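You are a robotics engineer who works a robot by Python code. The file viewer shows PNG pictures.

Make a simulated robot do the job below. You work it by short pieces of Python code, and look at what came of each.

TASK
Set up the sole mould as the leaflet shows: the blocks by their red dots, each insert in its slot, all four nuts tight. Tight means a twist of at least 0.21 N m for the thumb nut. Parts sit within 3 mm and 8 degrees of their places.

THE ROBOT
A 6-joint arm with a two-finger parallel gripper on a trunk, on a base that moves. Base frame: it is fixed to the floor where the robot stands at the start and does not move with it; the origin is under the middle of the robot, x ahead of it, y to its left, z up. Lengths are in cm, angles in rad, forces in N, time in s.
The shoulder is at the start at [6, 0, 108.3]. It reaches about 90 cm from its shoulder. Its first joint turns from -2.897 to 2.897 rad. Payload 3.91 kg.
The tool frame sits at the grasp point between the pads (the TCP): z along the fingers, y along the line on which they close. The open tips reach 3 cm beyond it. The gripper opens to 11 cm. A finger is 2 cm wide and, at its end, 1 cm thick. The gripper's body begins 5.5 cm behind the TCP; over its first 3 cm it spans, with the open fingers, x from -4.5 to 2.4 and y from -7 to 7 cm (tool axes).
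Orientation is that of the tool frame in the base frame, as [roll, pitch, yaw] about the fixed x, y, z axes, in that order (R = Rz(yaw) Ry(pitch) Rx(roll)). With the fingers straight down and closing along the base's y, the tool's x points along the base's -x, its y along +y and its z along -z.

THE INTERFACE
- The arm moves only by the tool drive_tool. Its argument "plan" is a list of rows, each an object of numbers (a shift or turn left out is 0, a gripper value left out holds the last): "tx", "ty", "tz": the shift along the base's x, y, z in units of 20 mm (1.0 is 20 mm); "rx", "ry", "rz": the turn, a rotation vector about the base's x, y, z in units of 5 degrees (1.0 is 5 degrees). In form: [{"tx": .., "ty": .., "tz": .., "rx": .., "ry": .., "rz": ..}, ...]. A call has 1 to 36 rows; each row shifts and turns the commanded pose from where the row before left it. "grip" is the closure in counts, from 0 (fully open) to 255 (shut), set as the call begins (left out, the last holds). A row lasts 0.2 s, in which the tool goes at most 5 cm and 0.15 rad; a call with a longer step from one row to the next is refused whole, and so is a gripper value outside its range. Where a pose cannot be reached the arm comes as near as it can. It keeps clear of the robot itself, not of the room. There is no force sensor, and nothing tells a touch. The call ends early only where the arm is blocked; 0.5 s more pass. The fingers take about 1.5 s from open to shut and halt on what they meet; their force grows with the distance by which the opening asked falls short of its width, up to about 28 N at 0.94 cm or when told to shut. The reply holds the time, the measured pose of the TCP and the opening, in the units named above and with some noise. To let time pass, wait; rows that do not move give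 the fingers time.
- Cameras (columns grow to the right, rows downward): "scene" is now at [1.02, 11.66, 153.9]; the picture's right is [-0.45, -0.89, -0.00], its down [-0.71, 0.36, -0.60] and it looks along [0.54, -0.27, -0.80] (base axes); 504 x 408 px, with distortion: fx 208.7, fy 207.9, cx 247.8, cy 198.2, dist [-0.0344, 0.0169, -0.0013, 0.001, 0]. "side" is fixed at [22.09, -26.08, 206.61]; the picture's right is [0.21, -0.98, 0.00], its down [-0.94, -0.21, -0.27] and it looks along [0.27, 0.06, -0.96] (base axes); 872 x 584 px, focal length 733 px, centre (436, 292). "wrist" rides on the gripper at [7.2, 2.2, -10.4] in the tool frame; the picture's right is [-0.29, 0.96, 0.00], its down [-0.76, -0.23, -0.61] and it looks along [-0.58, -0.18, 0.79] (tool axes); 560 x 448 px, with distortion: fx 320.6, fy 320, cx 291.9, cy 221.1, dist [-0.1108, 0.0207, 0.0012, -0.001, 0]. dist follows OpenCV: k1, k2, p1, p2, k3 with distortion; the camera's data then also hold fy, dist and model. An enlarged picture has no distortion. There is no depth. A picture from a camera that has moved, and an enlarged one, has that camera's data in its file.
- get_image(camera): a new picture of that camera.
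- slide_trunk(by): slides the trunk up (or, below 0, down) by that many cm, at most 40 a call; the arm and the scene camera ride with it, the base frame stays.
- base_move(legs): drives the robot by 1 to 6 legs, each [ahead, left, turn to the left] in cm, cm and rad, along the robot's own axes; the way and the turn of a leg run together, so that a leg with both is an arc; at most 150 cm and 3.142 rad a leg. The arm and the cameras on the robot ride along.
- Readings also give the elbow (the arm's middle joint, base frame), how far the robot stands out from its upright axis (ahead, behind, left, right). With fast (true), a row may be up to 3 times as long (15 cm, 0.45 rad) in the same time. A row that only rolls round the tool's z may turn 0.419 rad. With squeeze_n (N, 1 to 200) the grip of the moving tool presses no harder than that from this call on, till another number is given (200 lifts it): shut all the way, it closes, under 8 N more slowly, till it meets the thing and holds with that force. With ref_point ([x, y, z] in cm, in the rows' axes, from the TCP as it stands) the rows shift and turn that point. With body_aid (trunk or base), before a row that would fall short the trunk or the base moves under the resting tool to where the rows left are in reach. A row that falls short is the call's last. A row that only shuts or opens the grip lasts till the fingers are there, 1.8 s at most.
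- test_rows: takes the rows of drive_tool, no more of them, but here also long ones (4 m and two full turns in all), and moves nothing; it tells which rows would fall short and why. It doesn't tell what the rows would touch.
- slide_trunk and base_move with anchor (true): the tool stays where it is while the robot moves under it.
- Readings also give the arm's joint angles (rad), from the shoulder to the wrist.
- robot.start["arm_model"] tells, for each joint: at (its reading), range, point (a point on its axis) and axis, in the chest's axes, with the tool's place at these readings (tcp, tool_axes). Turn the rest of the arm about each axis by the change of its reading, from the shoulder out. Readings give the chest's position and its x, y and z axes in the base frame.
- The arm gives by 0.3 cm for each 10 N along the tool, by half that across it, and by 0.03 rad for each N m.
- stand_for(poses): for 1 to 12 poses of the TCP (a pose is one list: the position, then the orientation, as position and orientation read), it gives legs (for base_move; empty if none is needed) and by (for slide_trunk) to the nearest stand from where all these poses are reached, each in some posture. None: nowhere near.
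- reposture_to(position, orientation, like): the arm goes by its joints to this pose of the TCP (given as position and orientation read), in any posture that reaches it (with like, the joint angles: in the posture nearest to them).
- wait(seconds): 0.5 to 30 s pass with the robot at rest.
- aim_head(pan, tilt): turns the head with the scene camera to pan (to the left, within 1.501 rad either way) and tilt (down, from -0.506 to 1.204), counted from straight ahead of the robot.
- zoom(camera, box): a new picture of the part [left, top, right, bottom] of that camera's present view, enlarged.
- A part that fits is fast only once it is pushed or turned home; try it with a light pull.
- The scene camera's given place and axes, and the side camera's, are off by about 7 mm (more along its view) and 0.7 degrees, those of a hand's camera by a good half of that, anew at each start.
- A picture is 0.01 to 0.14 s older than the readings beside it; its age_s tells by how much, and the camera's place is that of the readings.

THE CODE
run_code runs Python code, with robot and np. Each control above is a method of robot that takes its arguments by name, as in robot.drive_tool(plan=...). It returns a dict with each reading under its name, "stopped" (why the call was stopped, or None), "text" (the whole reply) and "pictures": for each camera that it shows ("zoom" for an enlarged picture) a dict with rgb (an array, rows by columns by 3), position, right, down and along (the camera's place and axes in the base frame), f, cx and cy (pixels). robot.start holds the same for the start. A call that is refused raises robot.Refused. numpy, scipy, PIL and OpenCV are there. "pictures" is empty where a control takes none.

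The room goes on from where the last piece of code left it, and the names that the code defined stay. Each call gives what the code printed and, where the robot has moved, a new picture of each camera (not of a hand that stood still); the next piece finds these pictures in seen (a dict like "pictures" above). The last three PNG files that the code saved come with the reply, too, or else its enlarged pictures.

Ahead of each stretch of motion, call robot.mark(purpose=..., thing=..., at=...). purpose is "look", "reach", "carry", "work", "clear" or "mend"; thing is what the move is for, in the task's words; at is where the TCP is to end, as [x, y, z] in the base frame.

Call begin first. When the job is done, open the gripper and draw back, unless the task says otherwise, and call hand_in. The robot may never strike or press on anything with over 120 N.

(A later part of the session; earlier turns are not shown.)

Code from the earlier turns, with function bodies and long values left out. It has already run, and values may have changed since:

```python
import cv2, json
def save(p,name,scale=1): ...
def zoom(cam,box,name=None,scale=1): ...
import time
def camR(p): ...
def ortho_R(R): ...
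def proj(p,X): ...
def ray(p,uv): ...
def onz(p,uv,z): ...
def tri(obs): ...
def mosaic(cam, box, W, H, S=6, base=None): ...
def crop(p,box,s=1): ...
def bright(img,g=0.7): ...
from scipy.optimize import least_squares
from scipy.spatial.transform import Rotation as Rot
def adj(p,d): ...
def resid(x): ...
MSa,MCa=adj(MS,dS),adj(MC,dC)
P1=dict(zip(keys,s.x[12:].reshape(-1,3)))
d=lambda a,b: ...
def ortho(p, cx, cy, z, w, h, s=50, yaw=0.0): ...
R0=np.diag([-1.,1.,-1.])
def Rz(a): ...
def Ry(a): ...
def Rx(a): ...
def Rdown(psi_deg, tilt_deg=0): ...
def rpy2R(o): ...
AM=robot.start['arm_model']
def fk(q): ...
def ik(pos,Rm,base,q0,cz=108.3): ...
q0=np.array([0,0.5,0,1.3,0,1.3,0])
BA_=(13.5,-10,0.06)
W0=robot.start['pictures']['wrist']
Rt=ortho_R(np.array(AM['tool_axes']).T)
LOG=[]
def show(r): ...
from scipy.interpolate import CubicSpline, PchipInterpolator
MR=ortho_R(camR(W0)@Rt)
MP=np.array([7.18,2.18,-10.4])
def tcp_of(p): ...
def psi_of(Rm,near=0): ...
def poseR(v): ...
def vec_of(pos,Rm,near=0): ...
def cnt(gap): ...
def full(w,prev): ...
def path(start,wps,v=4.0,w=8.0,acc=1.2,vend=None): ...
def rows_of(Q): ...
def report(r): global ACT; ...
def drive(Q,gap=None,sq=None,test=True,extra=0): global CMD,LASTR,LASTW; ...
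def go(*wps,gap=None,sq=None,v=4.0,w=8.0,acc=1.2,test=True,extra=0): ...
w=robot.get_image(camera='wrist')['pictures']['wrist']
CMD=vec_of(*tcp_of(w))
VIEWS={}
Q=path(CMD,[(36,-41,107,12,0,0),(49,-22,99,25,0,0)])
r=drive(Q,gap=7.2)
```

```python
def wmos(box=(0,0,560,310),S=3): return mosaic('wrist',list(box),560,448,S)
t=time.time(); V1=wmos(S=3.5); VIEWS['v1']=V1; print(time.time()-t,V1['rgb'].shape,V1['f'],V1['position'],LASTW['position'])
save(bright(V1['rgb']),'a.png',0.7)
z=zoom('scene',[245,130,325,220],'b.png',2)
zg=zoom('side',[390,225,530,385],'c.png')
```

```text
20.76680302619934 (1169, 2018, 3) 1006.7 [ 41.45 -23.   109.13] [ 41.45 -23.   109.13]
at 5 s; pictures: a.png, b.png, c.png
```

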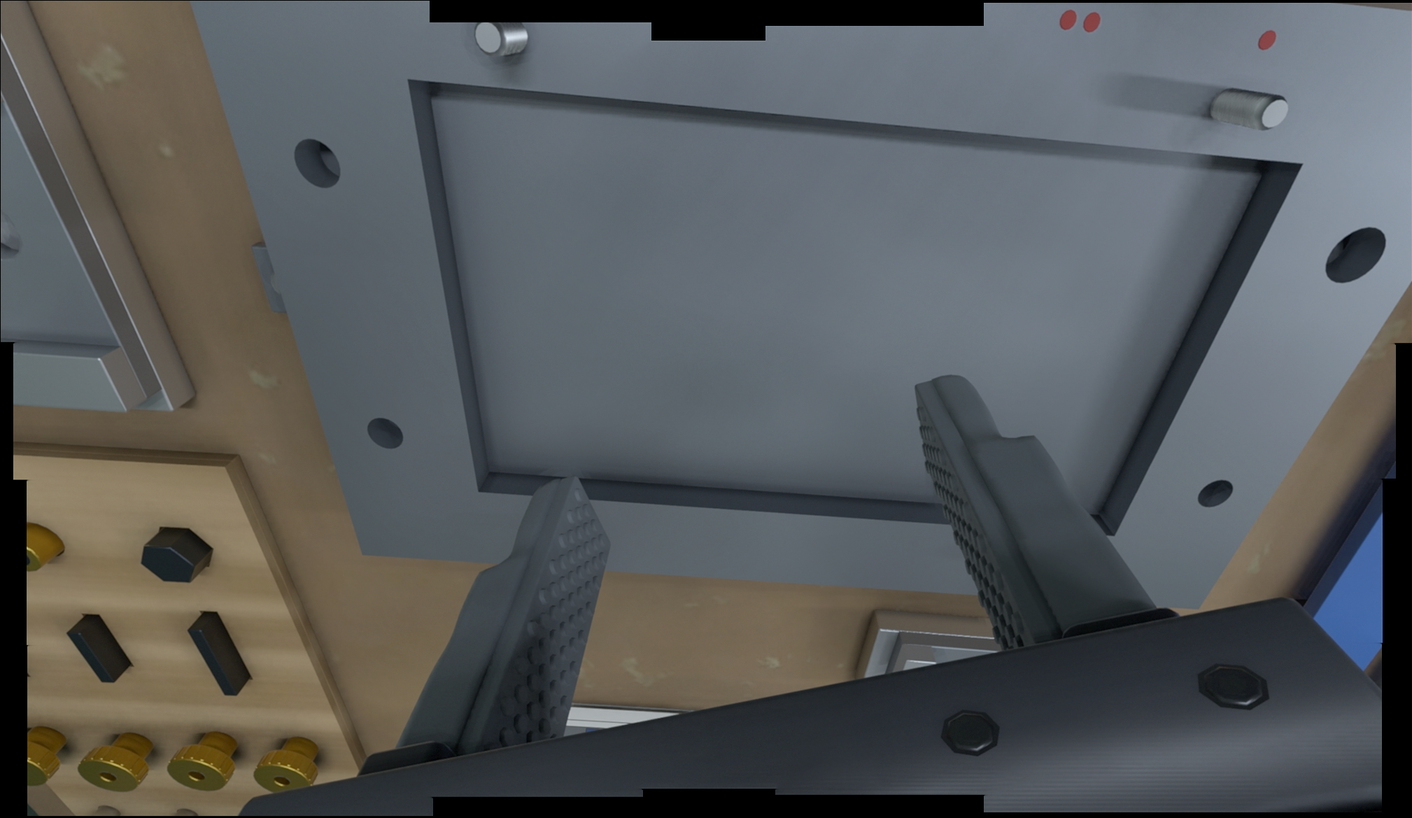

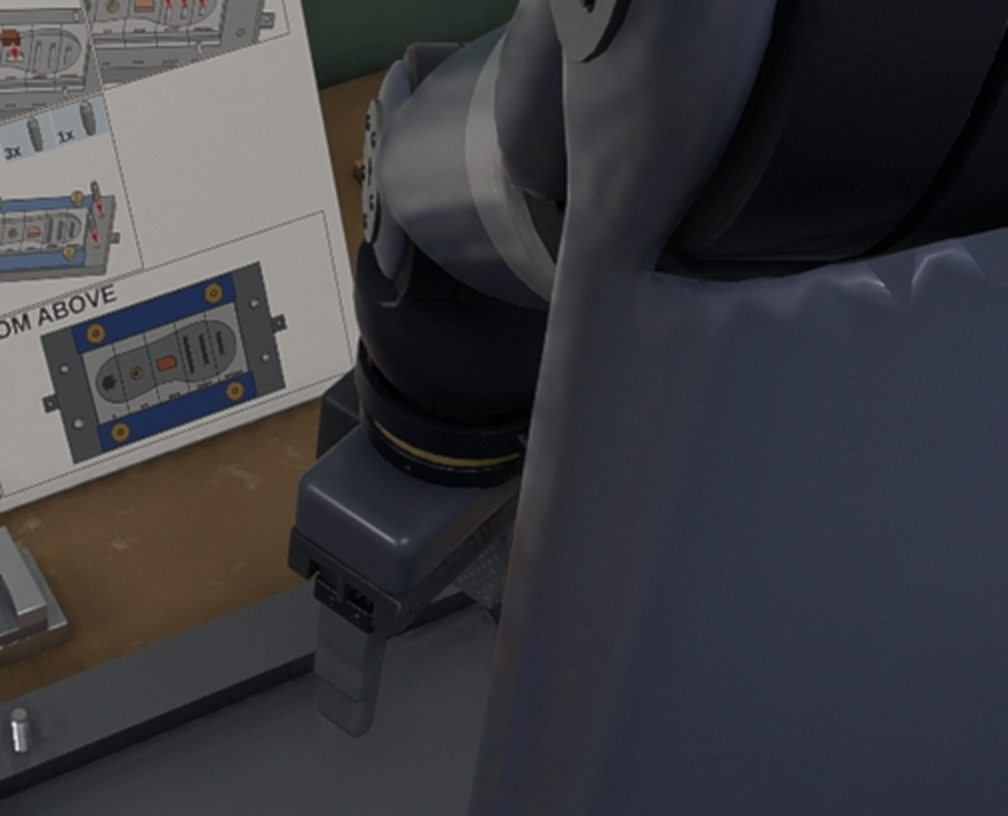

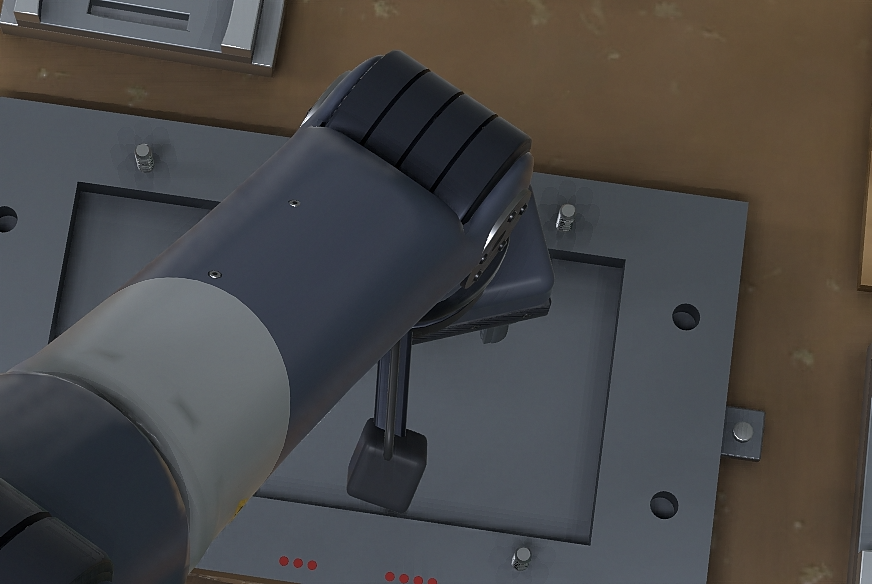

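```python
from scipy.ndimage import map_coordinates, gaussian_filter1d
def seg(a,b,step=0.25,trim=0.15):
    a=np.array(a,float);b=np.array(b,float);L=np.linalg.norm(b-a);t=(b-a)/L
    s=np.linspace(trim,L-trim,max(2,int((L-2*trim)/step)+1))
    return np.hstack([a+np.outer(s,t),np.tile(t,(len(s),1))])
def poly(pts,z,step=0.25,trim=0.15,closed=True):
    n=len(pts); return np.vstack([seg([*pts[i],z],[*pts[(i+1)%n],z],step,trim) for i in range(n if closed else n-1)])
def rect(u,v,a,b,z,step=0.25,trim=0.15): return poly([(u-a/2,v-b/2),(u+a/2,v-b/2),(u+a/2,v+b/2),(u-a/2,v+b/2)],z,step,trim)
def circ(u,v,z,r,n=24,a0=0,a1=2*np.pi):
    t=np.linspace(a0,a1,n,endpoint=False)
    return np.stack([u+r*np.cos(t),v+r*np.sin(t),np.full(n,float(z)),-np.sin(t),np.cos(t),0*t],1)
def place(M,pose):
    Rm=Rz(np.radians(pose[3]))
    if len(pose)>4: Rm=Rm@Ry(np.radians(pose[4]))@Rx(np.radians(pose[5]))
    return np.hstack([M[:,:3]@Rm.T+np.array(pose[:3]),M[:,3:]@Rm.T])
def measure(p,M,rad,thr=2.0,sig=1.0,mask=None):
    uv=proj(p,M[:,:3]); t=proj(p,M[:,:3]+0.01*M[:,3:])-uv; t/=np.linalg.norm(t,axis=1,keepdims=True); n=np.stack([-t[:,1],t[:,0]],1)
    s=np.arange(-rad-4,rad+4.01,0.5); img=p['rgb']; H,W=img.shape[:2]
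    prof=np.zeros((len(M),len(s),3)); bad=np.zeros(len(M),bool)
    for o in (-1.5,0,1.5):
        P=uv[:,None,:]+s[None,:,None]*n[:,None,:]+o*t[:,None,:]
        v=cv2.remap(img.astype(np.float32) if o==-1.5 and img.size<1 else p.setdefault('_f',img.astype(np.float32)),P[...,0].astype(np.float32),P[...,1].astype(np.float32),cv2.INTER_LINEAR)
        bad|=(v.sum(-1)<3).any(1); prof+=v/3
    g=np.linalg.norm(gaussian_filter1d(prof,2*sig,axis=1,order=1),axis=2)*2
    g[:,:7]=0; g[:,-7:]=0
    k=(g*np.exp(-0.5*(s/(1.2*rad))**2)).argmax(1); i=np.arange(len(M))
    for _ in range(3): k=np.clip(k+(g[i,np.minimum(k+1,len(s)-1)]>g[i,k]).astype(int)-(g[i,k-1]>g[i,k]).astype(int),1,len(s)-2)
    a,b,c=g[i,k-1],g[i,k],g[i,k+1]
    off=s[k]+0.5*np.clip(0.5*(a-c)/np.minimum(a-2*b+c,-1e-9),-1,1)
    ok=(b>thr)&(k>7)&(k<len(s)-8)&~bad&(((M[:,:3]-p['position'])@p['along'])>1)
    if mask is not None: ok&=mask(uv)
    return uv+off[:,None]*n,n,ok
def overlay(p,Ms,name=None,scale=1,pad=None,g=0.7,col=None):
    q=p
    if pad is not None:
        uv=proj(p,np.vstack(Ms)[:,:3]); lo=uv.min(0)-pad; hi=uv.max(0)+pad
        lo=np.maximum(lo,0); hi=np.minimum(hi,p['rgb'].shape[1::-1])
        scale=min(scale,1400/(hi-lo)[0],1100/(hi-lo)[1]); q=crop(p,(*lo,*hi),scale)
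    elif scale!=1: q=crop(p,(0,0,p['rgb'].shape[1],p['rgb'].shape[0]),scale)
    im=bright(q['rgb'],g).copy(); cols=col or [(255,0,0),(0,255,0),(255,255,0),(0,255,255),(255,0,255)]
    for j,M in enumerate(Ms):
        for u,v in proj(q,M[:,:3]):
            if abs(u)<1e4 and abs(v)<1e4: cv2.circle(im,(int(round(u*16)),int(round(v*16))),18,cols[j%len(cols)],-1,cv2.LINE_AA,4)
    if name: save(im,name)
    return im
FD=dict(pu=13.7,pv=26.2,ou=21.,ov=37.,hu=4.5,hv=16.25,r=0.65,R=0.85,su=8.1,sv=10.,sz=2.45,sr=0.32,du=-9.6,dp=5.2)
def frame_model(D=FD,parts='poshd'):
    L=[]
    if 'p' in parts: L.append(rect(0,0,D['pu'],D['pv'],0,0.5))
    if 'o' in parts: L.append(rect(0,0,D['ou'],D['ov'],0,0.8))
    if 'h' in parts: L+=[circ(a*D['hu'],b*D['hv'],0,D['R'] if (a,b)==(-1,1) else D['r']) for a in(1,-1) for b in(1,-1)]
    if 's' in parts: L+=[circ(a*D['su'],b*D['sv'],D['sz'],D['sr'],16) for a in(1,-1) for b in(1,-1)]
    if 'd' in parts: L+=[circ(D['du'],(3-k)*D['dp']+(j-(k-1)/2)*0.65,0,0.215,10) for k in range(1,6) for j in range(k)]
    return np.vstack(L)
def fit(ps,modelfn,x0,rads=(12,6,3,3),thr=2.0,prior=None,camfn=None,masks=None,verbose=True,sig=1.0):
    # modelfn(x) -> world samples; camfn(p,x) -> camera
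    x=np.array(x0,float); ps=ps if isinstance(ps,list) else [ps]
    for p in ps:
        if '_f' not in p: p['_f']=p['rgb'].astype(np.float32)
    cf=camfn or (lambda p,x:p)
    for rad in rads:
        M=modelfn(x); obs=[measure(cf(p,x),M,rad,thr,sig,masks[i] if masks else None) for i,p in enumerate(ps)]
        def f(y):
            M=modelfn(y); r=[((proj(cf(p,y),M[ok,:3])-pt[ok])*n[ok]).sum(1) for p,(pt,n,ok) in zip(ps,obs)]
            if prior is not None: r.append(prior(y))
            return np.concatenate(r)
        s=least_squares(f,x,loss='cauchy',f_scale=max(0.5,rad/5)); x=s.x
    if verbose: print('  fit',x.round(3),'n',[int(o[2].sum()) for o in obs],'med',np.median(np.abs(s.fun)).round(2))
    return x
for p in (MSa,MCa): p.pop('_f',None)
dk=list(FD)
xf=fit([MSa,MCa],lambda x:place(frame_model(),x),[50.4,-20.2,84.92,3.5])
# dims from the side picture (sample counts held fixed)
def fm_dims(x):
    D=dict(zip(dk,x[4:])); L=[]
    def rc(a,b,n1,n2):
        o=rect(0,0,n1,n2,0,0.5); o[:,0]*=a/n1; o[:,1]*=b/n2; return o
    return place(np.vstack([rc(D['pu'],D['pv'],13.7,26.2),rc(D['ou'],D['ov'],21,37),frame_model(D,'shd')]),x[:4])
xx=fit([MSa,MCa],fm_dims,[*xf,*FD.values()],rads=(4,3),prior=lambda y:np.array([(y[4+dk.index('sv')]-10)*3000]),verbose=False)
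print(xx[:4].round(3),dict(zip(dk,xx[4:].round(3).tolist())))
overlay(V1,[place(frame_model(),xf)],'a.png',0.7)
```

```text
fit [ 50.369 -20.2    85.039   3.625] n [608, 606] med 0.45
[ 50.384 -20.206  85.006   3.613] {'pu': 13.739, 'pv': 26.2, 'ou': 21.041, 'ov': 37.069, 'hu': 4.508, 'hv': 16.228, 'r': 0.647, 'R': 0.848, 'su': 8.115, 'sv': 10.0, 'sz': 2.407, 'sr': 0.295, 'du': -9.614, 'dp': 5.208}
at 5 s; pictures: a.png
```

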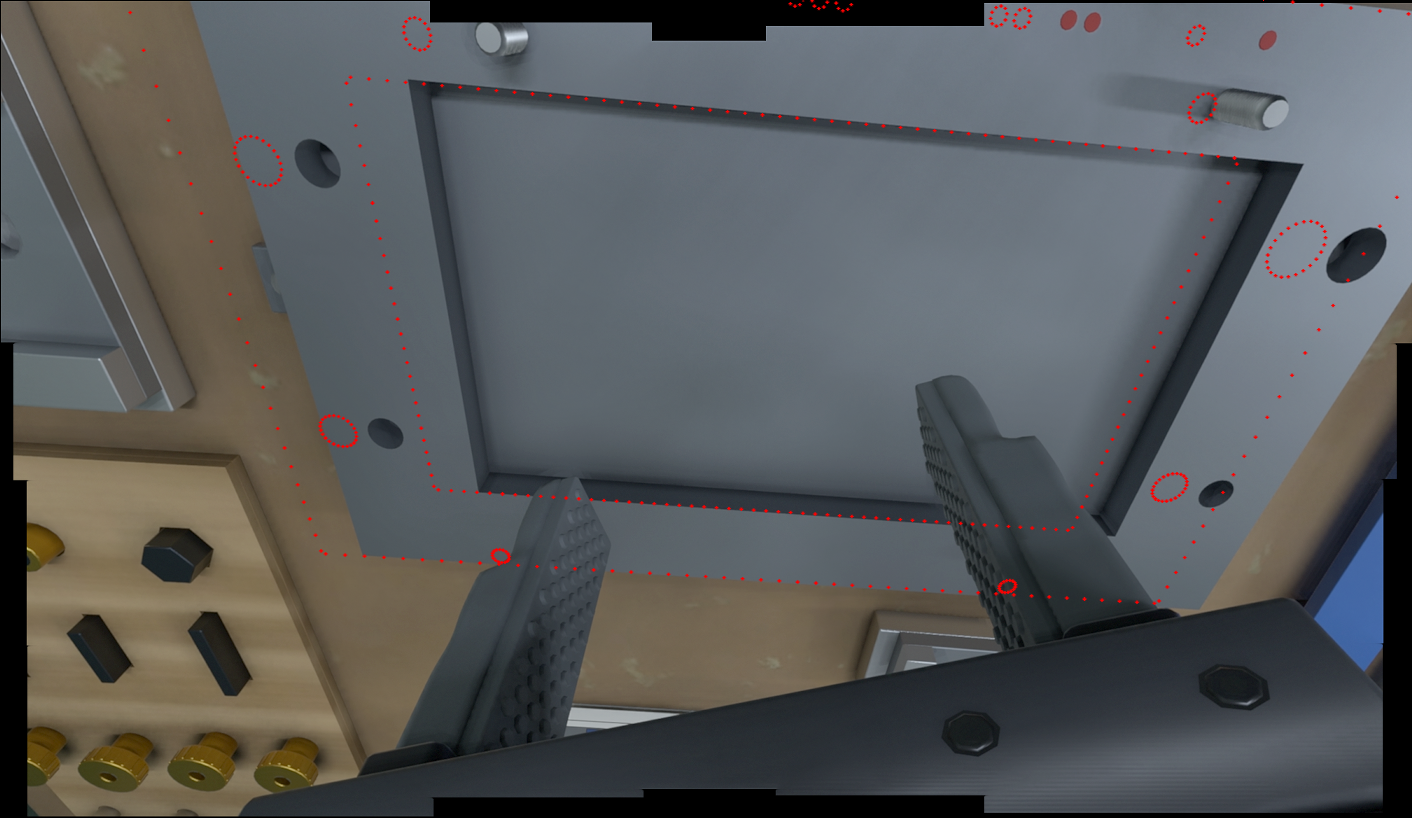

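```python
FD.update(pu=13.72,ou=21.02,ov=37.04,hv=16.22,su=8.11,sz=2.4,sr=0.3,du=-9.61,dp=5.205)
FM=frame_model(FD)
pts={(-6.86,-13.1,0):(408,79),(-6.86,13.1,0):(1303,164),(6.86,-13.1,0):(478.5,491),(6.86,13.1,0):(1113,535),(-4.5,-16.22,0):(317,163),(4.5,16.22,0):(1215.5,493.5),(-8.11,10,2.4):(1274,113)}
A=np.hstack([np.array(list(pts)),np.zeros((len(pts),3))]); U=np.array(list(pts.values()))/0.7
s=least_squares(lambda x:(proj(V1,place(A,x)[:,:3])-U).ravel(),[*xf,0,0]); print(s.x.round(2),np.abs(s.fun).max())
x1=fit(V1,lambda x:place(FM,x),s.x,rads=(6,3,3))
Q=path(CMD,[(54,-8,99.5,62),(59,7,99,112)]); print(len(Q))
r=drive(Q)
V2=wmos(S=3.5); VIEWS['v2']=V2; save(bright(V2['rgb']),'a.png',0.7)
```

```text
[ 50.2  -18.43  85.21   3.5    0.27   0.39] 1.7649110500835832
  fit [ 50.199 -18.419  85.258   3.519   0.211   0.363] n [378] med 0.23
16
t 9.4 stop None gap 7.21 q [-0.332, 0.564, 0.0, 1.602, 0.0, 0.976, -1.56]
 cmd [ 59.   7.  99. 112.   0.   0.] 
 act-cmd [ 0.165 -0.032 -0.119 -0.183 -0.12   0.108]  read-cmd [ 0.24 -0.01 -0.12 -0.12 -0.11  0.15]
at 9 s; pictures: scene, wrist, side, a.png
```

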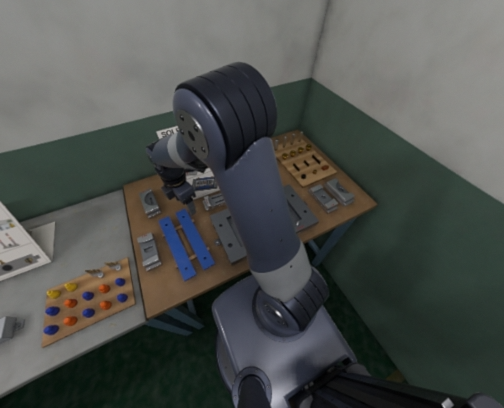

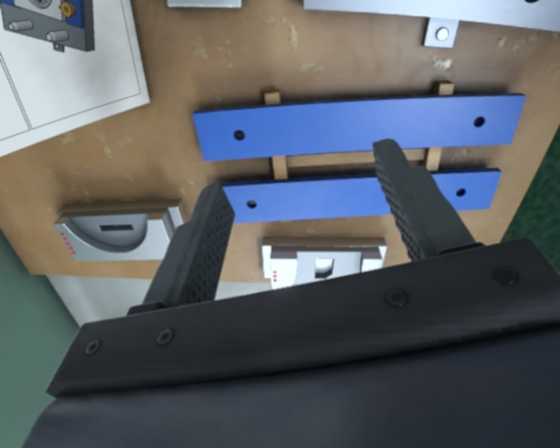

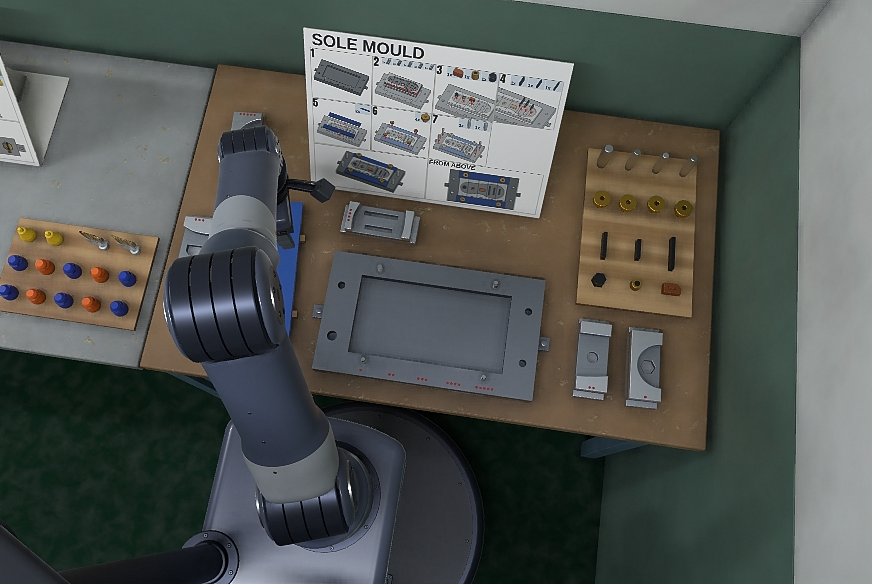

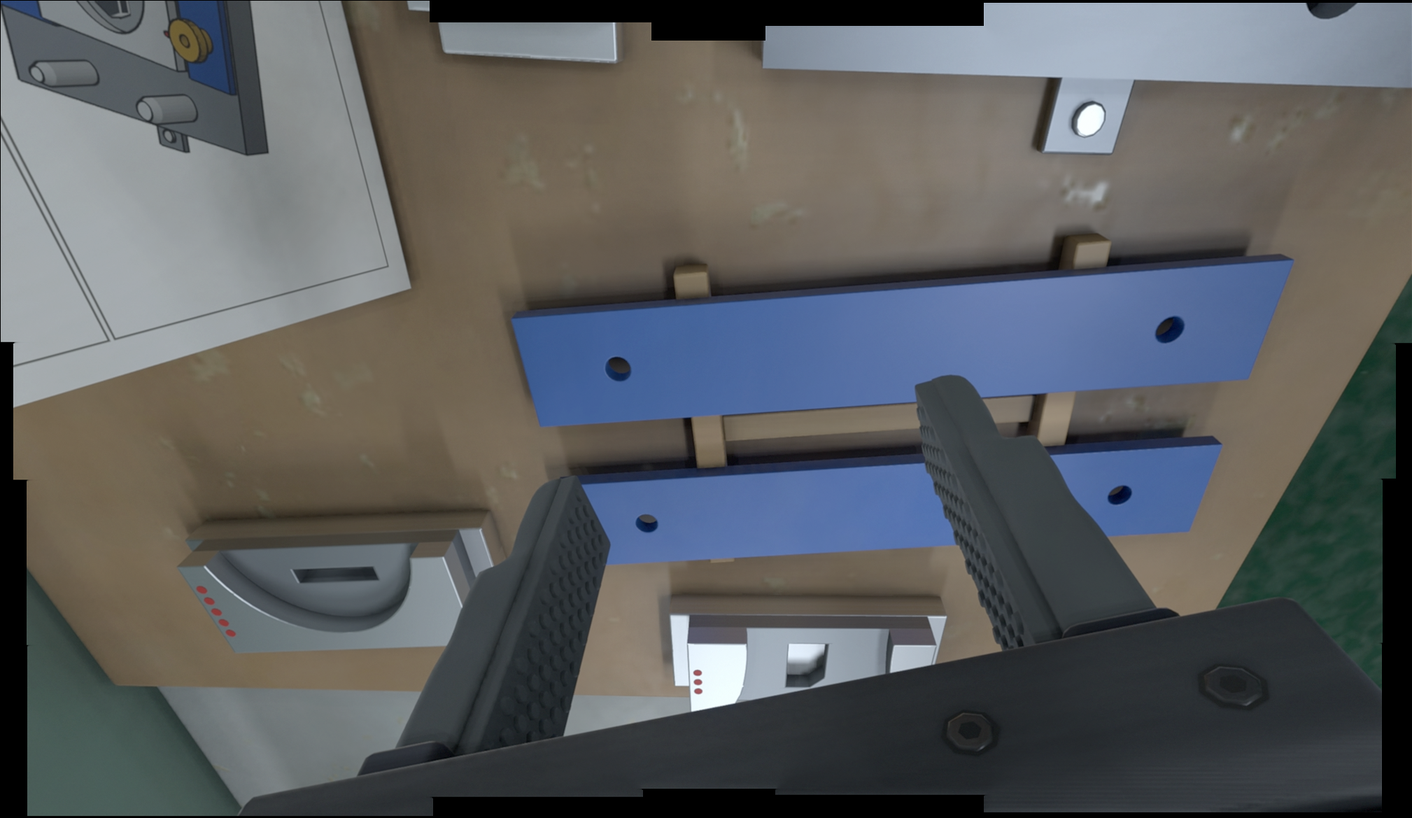

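```python
def srect(u,v,a,b,z,n1,n2,step=0.3):
    o=rect(0,0,n1,n2,z,step); o[:,0]=o[:,0]*a/n1+u; o[:,1]=o[:,1]*b/n2+v; return o
def bar_model(L=26.,W=4.5,r=0.45,hv=0.,hu=10.): return np.vstack([srect(0,0,L,W,0,26,4.5,0.5),circ(hu,hv,0,r,32),circ(-hu,hv,0,r,32)])
OB={'frame':np.array([50.384,-20.206,85.006,3.613])}
for k in ('barL','barR'):
    c=(P1[k+'_F']+P1[k+'_N'])/2; d=P1[k+'_F']-P1[k+'_N']
    x=fit([MSa,MCa],lambda x:place(bar_model(*x[4:]),x[:4]),[*c,np.degrees(np.arctan2(d[1],d[0])),26,4.5,0.45,0,10],rads=(12,6,3,3)); OB[k]=x[:4]
# blocks: local u forward (dots at -u), v left, z=0 at the bottom
def dots(k,u=-5.2): return np.vstack([circ(u,(j-(k-1)/2)*0.65,3.4,0.215,10) for j in range(k)])
def blk_outline(k,W=5.16,Lt=11.5,Lf=13.5,zf=1.45):
    L=[]
    for sg in (1,-1):
        a=seg([sg*5.75,-2.58,3.4],[sg*5.75,2.58,3.4],0.2); a[:,0]*=Lt/11.5; L.append(a)
        a=seg([sg*6.75,-2.58,1.45],[sg*6.75,2.58,1.45],0.2); a[:,0]*=Lf/13.5; a[:,2]=zf; L.append(a)
        for sv in (1,-1):
            fullside=(k==1 and sv==1) or (k==5 and sv==-1)
            a=seg([sg*5.75,sv*2.58,3.4],[sg*(0 if fullside else 4.6),sv*2.58,3.4],0.2); a[:,1]*=W/5.16; L.append(a)
            if not fullside:
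                a=seg([sg*2.6,sv*2.58,2.4],[0,sv*2.58,2.4],0.2); a[:,1]*=W/5.16; L.append(a)
    return np.vstack(L)
ini={1:(50.88,-57.0,5.7),2:(50.55,-48.2,4.3),3:(55.0,23.0,186),4:(66.7,-7.3,-88),5:(76.75,20.2,189)}
ims=[]
for k,(x,y,a) in ini.items():
    f0=fit([MSa,MCa],lambda x:place(np.vstack([blk_outline(k),dots(k)]),[x[0],x[1],81.98,x[2]]),[x,y,a],rads=(14,8,4,3),verbose=False)
    f1=fit([MSa,MCa],lambda x:place(np.vstack([blk_outline(k,*x[4:8]),dots(k,x[8])]),x[:4]),[f0[0],f0[1],81.98,f0[2],5.16,11.5,13.5,1.45,-5.2],rads=(4,3,3))
    OB['b%d'%k]=f1[:4]
    ims.append(bright(ortho(MSa,f1[0],f1[1],f1[2]+2.4,6.4,15,50,np.radians(f1[3]))))
save(np.hstack(ims),'a.png')
```

```text
fit [5.3003e+01 1.3917e+01 8.3754e+01 9.3080e+00 2.6987e+01 4.2750e+00
 4.7800e-01 1.0000e-03 1.0007e+01] n [186, 186] med 0.14
  fit [5.4151e+01 7.0120e+00 8.3735e+01 9.3100e+00 2.6995e+01 4.2790e+00
 4.7900e-01 1.0000e-03 1.0011e+01] n [186, 186] med 0.14
  fit [ 50.842 -56.919  82.07    5.615   5.107  11.594  13.557   1.361  -5.365] n [200, 183] med 0.2
  fit [ 50.581 -48.19   81.871   4.23    5.17   11.61   13.577   1.355  -5.369] n [188, 172] med 0.21
  fit [ 54.804  23.121  81.865 184.907   5.134  11.547  13.529   1.408  -5.392] n [198, 182] med 0.29
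  fit [ 66.784  -7.417  81.966 -88.003   5.165  11.602  13.578   1.24   -5.354] n [208, 208] med 0.3
  fit [ 76.625  20.262  81.905 187.966   5.164  11.583  13.488   1.295  -4.957] n [196, 200] med 0.14
at 9 s; pictures: a.png
```

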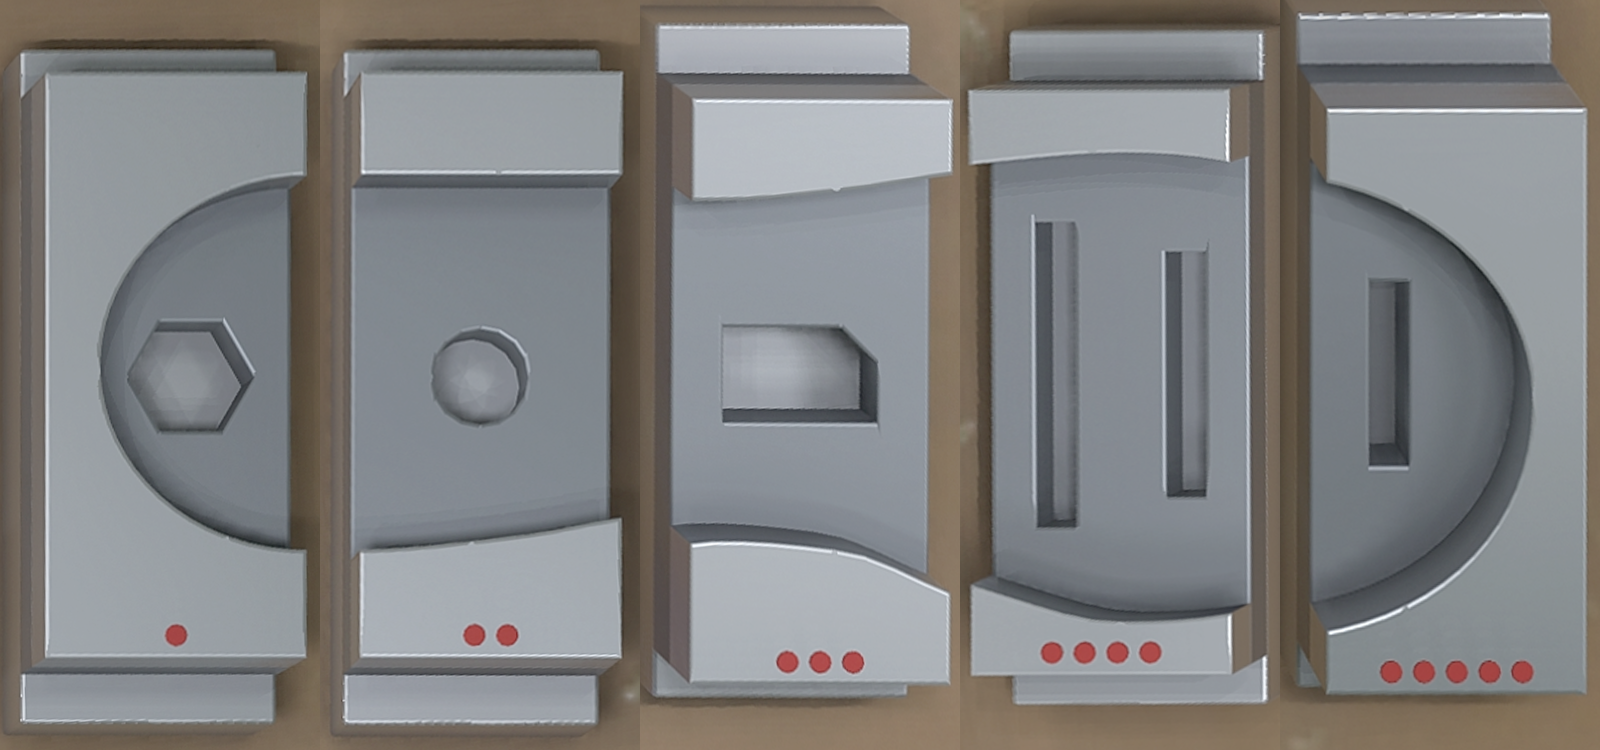

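```python
np.set_printoptions(suppress=True,linewidth=160)
def blk_model(k,slots=True):
    L=[blk_outline(k,5.16,11.6,13.58,1.38),dots(k,-5.37)]
    if slots: L.append(SLOT[k])
    return np.vstack(L)
def hexpts(r,u=0,v=0): return [(u+r*np.sin(a),v+r*np.cos(a)) for a in np.arange(6)*np.pi/3]
def chamf(a,b,c): return [(-a/2,b/2),(a/2,b/2),(a/2,-b/2+c),(a/2-c,-b/2),(-a/2,-b/2)]
SLOT={1:poly(hexpts(1.29,0,-0.6),2.4,0.15,0.1),2:circ(0,0,2.4,0.97,40),3:poly(chamf(2.02,3.16,0.7),2.4,0.15,0.1),
      4:np.vstack([rect(0,1.3,6.16,0.9,2.4,0.2,0.1),rect(0,-1.3,4.96,0.9,2.4,0.2,0.1)]),5:rect(0,1.0,3.8,0.9,2.4,0.2,0.1)}
for k in range(1,6):
    o=OB['b%d'%k]; M=blk_model(k)
    f1=fit([MSa,MCa],lambda x:place(M,[x[0],x[1],81.93,x[2]]),[o[0],o[1],o[3]],rads=(10,6,3,3)); OB['b%d'%k]=np.array([f1[0],f1[1],81.93,f1[2]])
BM=bar_model(27.0,4.28,0.48,0,10.)
MODELS={'frame':FM,'barL':BM,'barR':BM,**{'b%d'%k:blk_model(k) for k in range(1,6)}}
HE=np.zeros(6)   # mount correction in tool frame
def wcam(p,he=None):
    he=HE if he is None else he
    pos,Rm=tcp_of(p); q=dict(p)
    q['position']=pos+Rm@(MP+he[:3]); C=(Rm@Rot.from_rotvec(he[3:6]).as_matrix()@MR.T).T
    q['right'],q['down'],q['along']=C; q['tcp']=pos; q['Rt']=Rm
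    return q
def toolcam(p,he=None):
    he=HE if he is None else he
    q=dict(p); q['position']=MP+he[:3]; q['right'],q['down'],q['along']=(Rot.from_rotvec(he[3:6]).as_matrix()@MR.T).T
    return q
def gmask(p,gap,extra=[]):
    tc=toolcam(p); H,W=p['rgb'].shape[:2]; m=np.ones((H,W),np.uint8)
    def hull(P): cv2.fillConvexPoly(m,cv2.convexHull(np.clip(proj(tc,np.array(P,float)),-2e4,2e4).astype(np.int32)),0)
    for sg in (1,-1):
        hull([(x,sg*(gap/2+y),z) for x in(-1.3,1.3) for y,z in((-0.25,3.25),(1.25,3.25),(2.0,0.5),(2.7,-5.5),(-0.25,-5.5))])
    hull([(x,y,z) for x in(-4.5,2.6) for y in(-7.2,7.2) for z in(-5.3,-8)])
    for P in extra: hull(P)
    def f(uv):
        u=np.clip(uv[:,0].round().astype(int),0,W-1); v=np.clip(uv[:,1].round().astype(int),0,H-1); return m[v,u]>0
    f.m=m; return f
def A2B(pose,t): # t: shift of frame centre and turn about it
    c=OB['frame'][:3]; return np.array([*(c+Rz(np.radians(t[3]))@(pose[:3]-c)+t[:3]),pose[3]+t[3]])
names=list(MODELS)
def world(t): return np.vstack([place(MODELS[n],A2B(OB[n],t)) for n in names])
t0=np.array([-0.18,1.78,0.25,-0.1])
pts2={('barR',(10,0,0)):(618,369),('barR',(-10,0,0)):(1169.5,329.5),('barL',(10,0,0)):(647,523.5),('barL',(-10,0,0)):(1119.5,494.5),('b5',(-5.37,0,3.4)):(216,612),('b3',(-5.37,0,3.4)):(698,682),('frame',(10.51,18.52,0)):(763,68)}
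def f(x):
    r=[(proj(wcam(V1,x[4:]),place(A,A2B(OB['frame'],x[:4]))[:,:3])-U).ravel()]
    for (n,X),uv in pts2.items(): r.append(proj(wcam(V2,x[4:]),place(np.array([[*X,0,0,0.]]),A2B(OB[n],x[:4]))[0,:3])-np.array(uv)/0.7)
    r.append(x[4:7]/0.3); r.append(x[7:]/0.006); return np.concatenate(r)
s=least_squares(f,[*t0,*HE]); print(s.x.round(4),s.fun.round(1))
xb=fit([V1,V2],lambda x:world(x[:4]),s.x,rads=(6,4,3),camfn=lambda p,x:wcam(p,x[4:]),prior=lambda x:np.concatenate([x[4:7]/0.3,x[7:]/0.006]),masks=[gmask(V1,7.2),gmask(V2,7.2)])
TA,HE=xb[:4],xb[4:]; print(HE)
overlay(wcam(V1),[world(TA)],'a.png',0.7); im=overlay(wcam(V2),[world(TA)],'b.png',0.7)
save((bright(V2['rgb'])*(0.5+0.5*gmask(V2,7.2).m[...,None])).astype(np.uint8),'c.png',0.4)
```

```text
fit [ 50.874 -56.972   5.638] n [248, 231] med 0.53
  fit [ 50.562 -48.175   4.236] n [228, 212] med 0.44
  fit [ 54.779  23.11  184.729] n [261, 247] med 0.57
  fit [ 66.787  -7.42  -88.08 ] n [332, 332] med 0.5
  fit [ 76.62   20.257 187.953] n [279, 267] med 0.33
[-0.3422  1.3385  0.2242 -0.0123  0.2602 -0.2785 -0.0019  0.0035  0.003  -0.0021] [-1.1 -0.9 -0.1 -0.8 -1.6  2.3  2.9  2.   0.2  0.6 -0.2  0.2  0.3 -0.   1.5 -1.  -3.2  0.   0.5 -0.6 -1.2  0.2  0.8 -0.7  0.5 -0.9  1.   0.   0.9 -0.9 -0.
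  0.6  0.5 -0.4]
  fit [ 6.012  8.226  0.307 26.874 -9.534 -1.04  -0.     0.005 -0.002 -0.471] n [394, 499] med 0.26
[-9.53394423 -1.03985522 -0.00010529  0.00488581 -0.00247068 -0.47072944]
at 9 s; pictures: a.png, b.png, c.png
```

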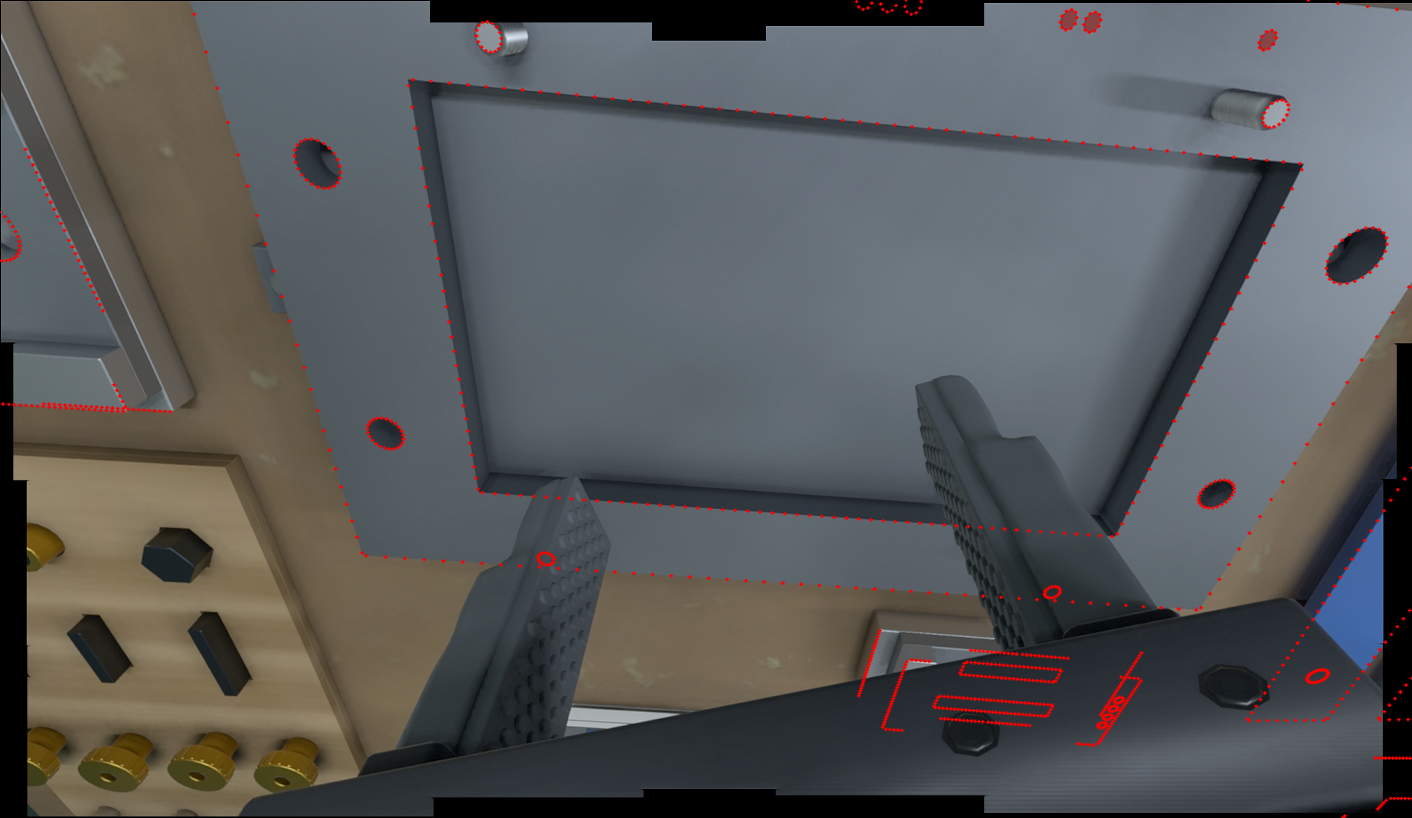

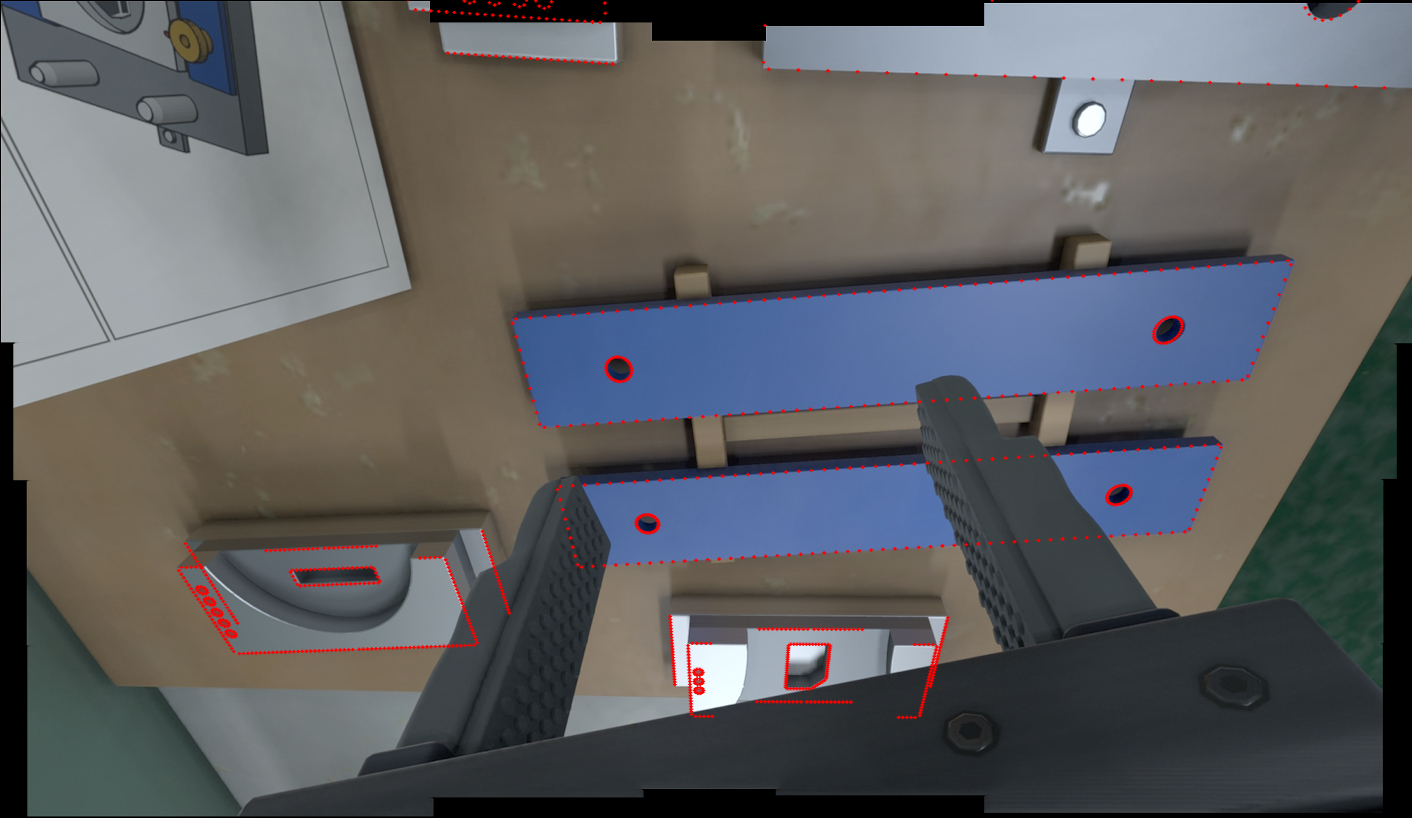

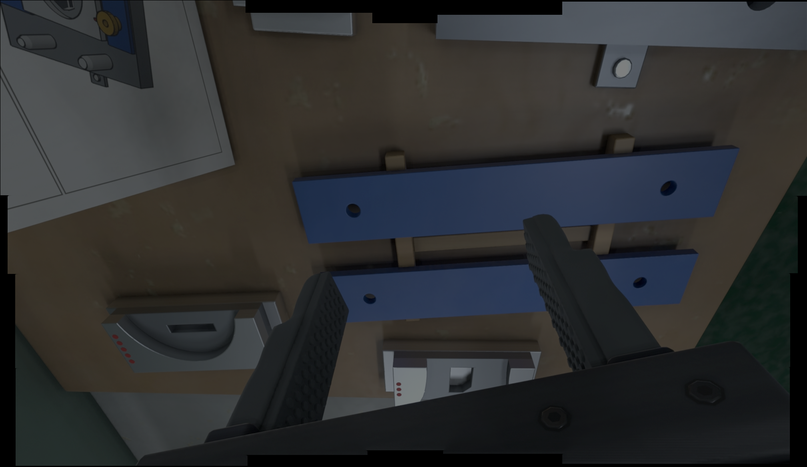

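```python
def fit(ps,modelfn,x0,rads=(12,6,3,3),thr=2.0,prior=None,camfn=None,masks=None,verbose=True,sig=1.0,ret=False):
    x=np.array(x0,float); ps=ps if isinstance(ps,list) else [ps]
    for p in ps:
        if '_f' not in p: p['_f']=p['rgb'].astype(np.float32)
    cf=camfn or (lambda p,x:p)
    per=modelfn.__code__.co_argcount==2
    def Ms(y):
        if per: return [modelfn(y,i) for i in range(len(ps))]
        M=modelfn(y); return [M]*len(ps)
    for rad in rads:
        obs=[measure(cf(p,x),M,rad,thr,sig,masks[i] if masks else None) for i,(p,M) in enumerate(zip(ps,Ms(x)))]
        c=max(0.5,rad/5)
        def raw(y): return np.concatenate([((proj(cf(p,y),M[ok,:3])-pt[ok])*n[ok]).sum(1) for p,M,(pt,n,ok) in zip(ps,Ms(y),obs)])
        def f(y):
            r=raw(y); r=np.sign(r)*c*np.sqrt(np.log1p((r/c)**2))
            return r if prior is None else np.concatenate([r,prior(y)])
        s=least_squares(f,x,x_scale='jac'); x=s.x
    if verbose: print('  fit',x.round(3),'n',[int(o[2].sum()) for o in obs],'med',np.median(np.abs(raw(x))).round(2))
    return (x,s) if ret else x
hep=lambda h: np.concatenate([h[:3]/0.2,h[3:]/0.003])
xb=fit([V1,V2],lambda x:world(x[:4]),s.x,rads=(6,4,3),camfn=lambda p,x:wcam(p,x[4:]),prior=lambda x:hep(x[4:]),masks=[gmask(V1,7.2),gmask(V2,7.2)]) if False else None
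HE=np.array([0.26,-0.28,0,0.0035,0.003,-0.002])
xb=fit([V1,V2],lambda x:world(x[:4]),[-0.34,1.34,0.22,0,*HE],rads=(6,4,3),camfn=lambda p,x:wcam(p,x[4:]),prior=lambda x:hep(x[4:]),masks=[gmask(V1,7.2),gmask(V2,7.2)])
TA,HE=xb[:4],xb[4:]; print(HE)
fa=zoom('wrist',[150,170,262,270]); fb=zoom('wrist',[345,125,457,225])
def finger_model(gap,zt=3.0,wx=1.0,th=1.0):
    L=[]
    for sg in (1,-1):
        y=sg*gap/2
        L+=[seg([wx,y,zt],[wx,y,-4],0.25,0),seg([-wx,y,zt],[-wx,y,-4],0.25,0),seg([-wx,y,zt],[wx,y,zt],0.25,0),seg([wx,y,zt],[wx,y+sg*th,zt],0.25,0)]
    return np.vstack(L)
overlay(toolcam(fa),[finger_model(7.21)],'a.png',2,g=0.55); overlay(toolcam(fb),[finger_model(7.21)],'b.png',2,g=0.55)
```

```text
fit [-0.323  1.38   0.238  0.012  0.249 -0.247 -0.002  0.004  0.002 -0.002] n [402, 536] med 0.38
[ 0.24928223 -0.24699775 -0.00181953  0.00428328  0.00212082 -0.00216681]
at 9 s; pictures: a.png, b.png
```

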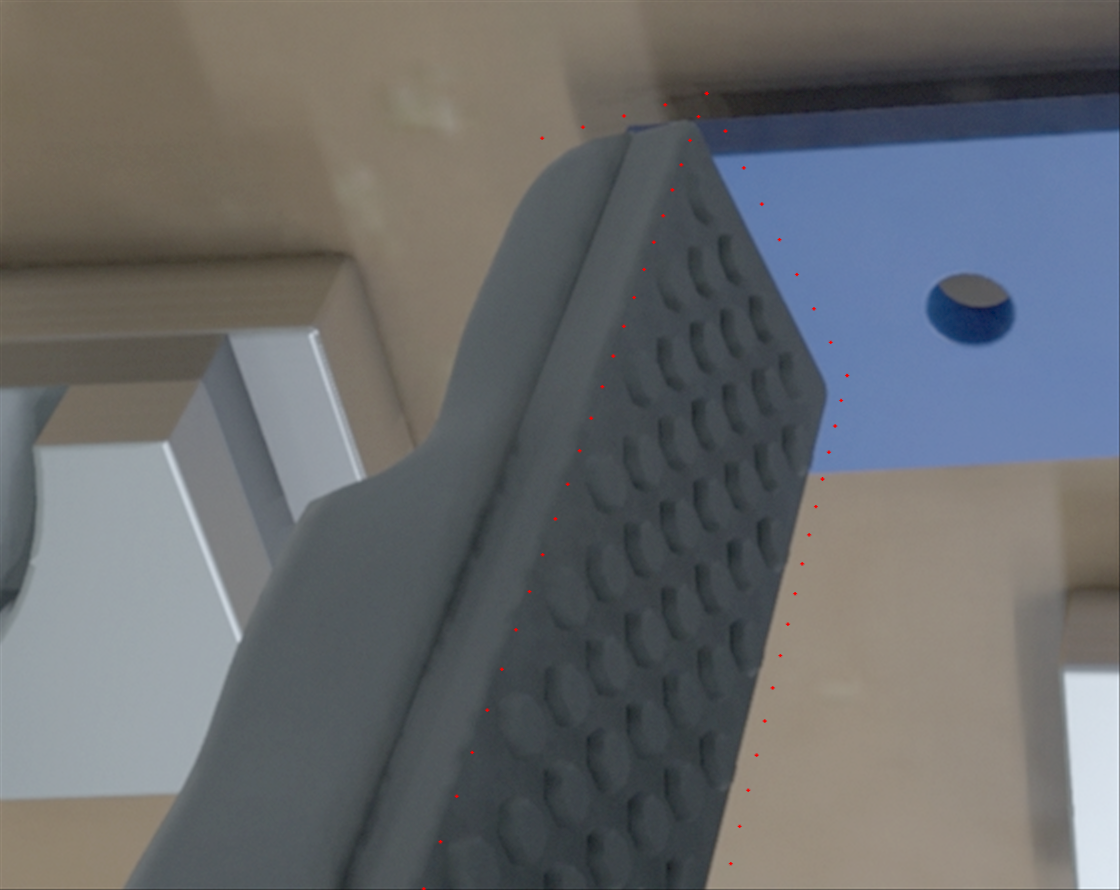

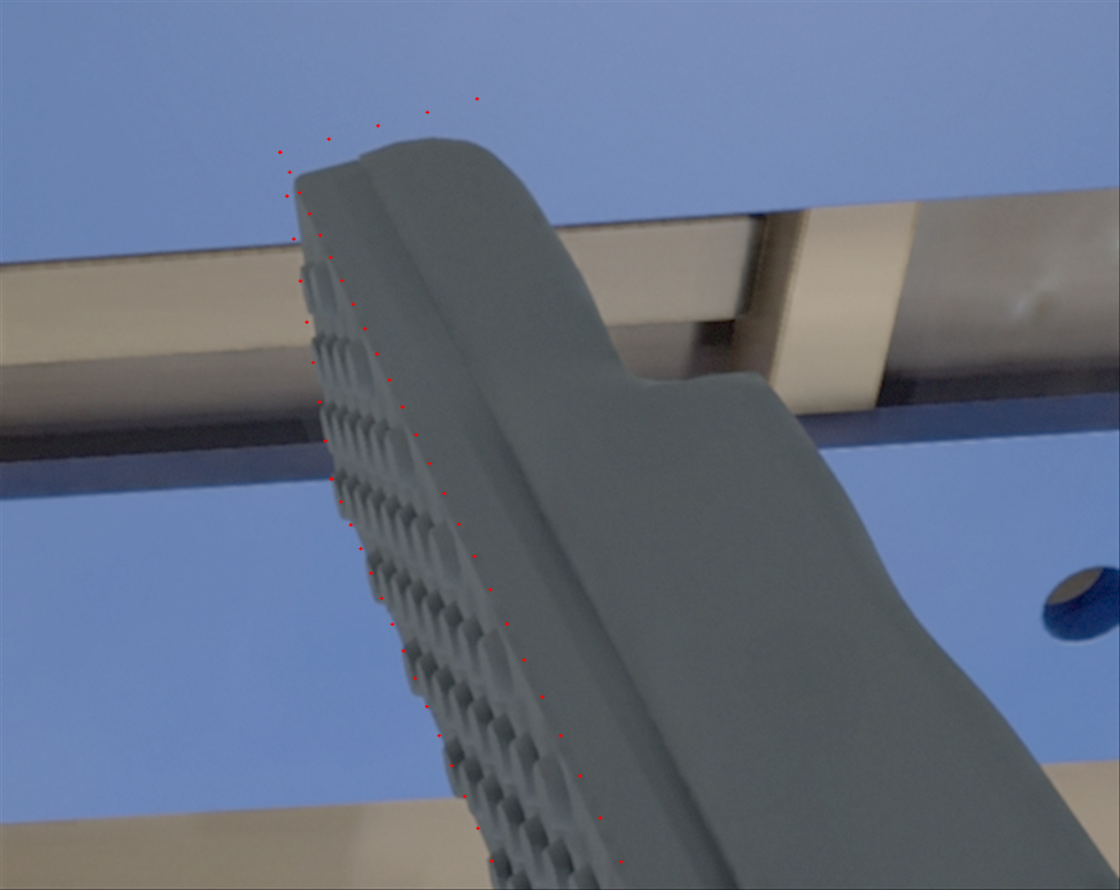

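```python
dz=85.0-A2B(OB['frame'],TA)[2]; TA[2]+=dz; HE[2]-=dz; print(TA,HE)
PW={n:A2B(OB[n],TA) for n in names}
for n in PW: print(n,PW[n].round(2))
b=PW['b5']
Q=path(CMD,[(67,16.5,97.5,152),(b[0],b[1],92.5,b[3])]); print(len(Q))
r=drive(Q)
V3=wmos(S=3.5); VIEWS['v3']=V3
overlay(wcam(V3),[world(TA)],'a.png',0.7)
```

```text
[-0.32329153  1.38015741 -0.006       0.0121524 ] [ 0.24928223 -0.24699775  0.24240499  0.00428328  0.00212082 -0.00216681]
frame [ 50.06 -18.83  85.     3.63]
barL [52.67 15.3  83.75  9.32]
barR [53.82  8.39 83.73  9.32]
b1 [ 50.56 -55.59  81.92   5.65]
b2 [ 50.24 -46.8   81.92   4.25]
b3 [ 54.45  24.49  81.92 184.74]
b4 [ 66.46  -6.04  81.92 -88.07]
b5 [ 76.29  21.64  81.92 187.97]
14
t 12.3 stop None gap 7.21 q [-0.44, 1.213, 0.0, 0.599, 0.002, 1.333, -2.782]
 cmd [ 76.29  21.64  92.5  187.97   0.     0.  ] 
 act-cmd [ 0.156  0.054 -0.228  0.038  0.229 -0.073]  read-cmd [ 0.1  -0.02 -0.14 -0.    0.4   0.03]
at 12 s; pictures: scene, wrist, side, a.png
```

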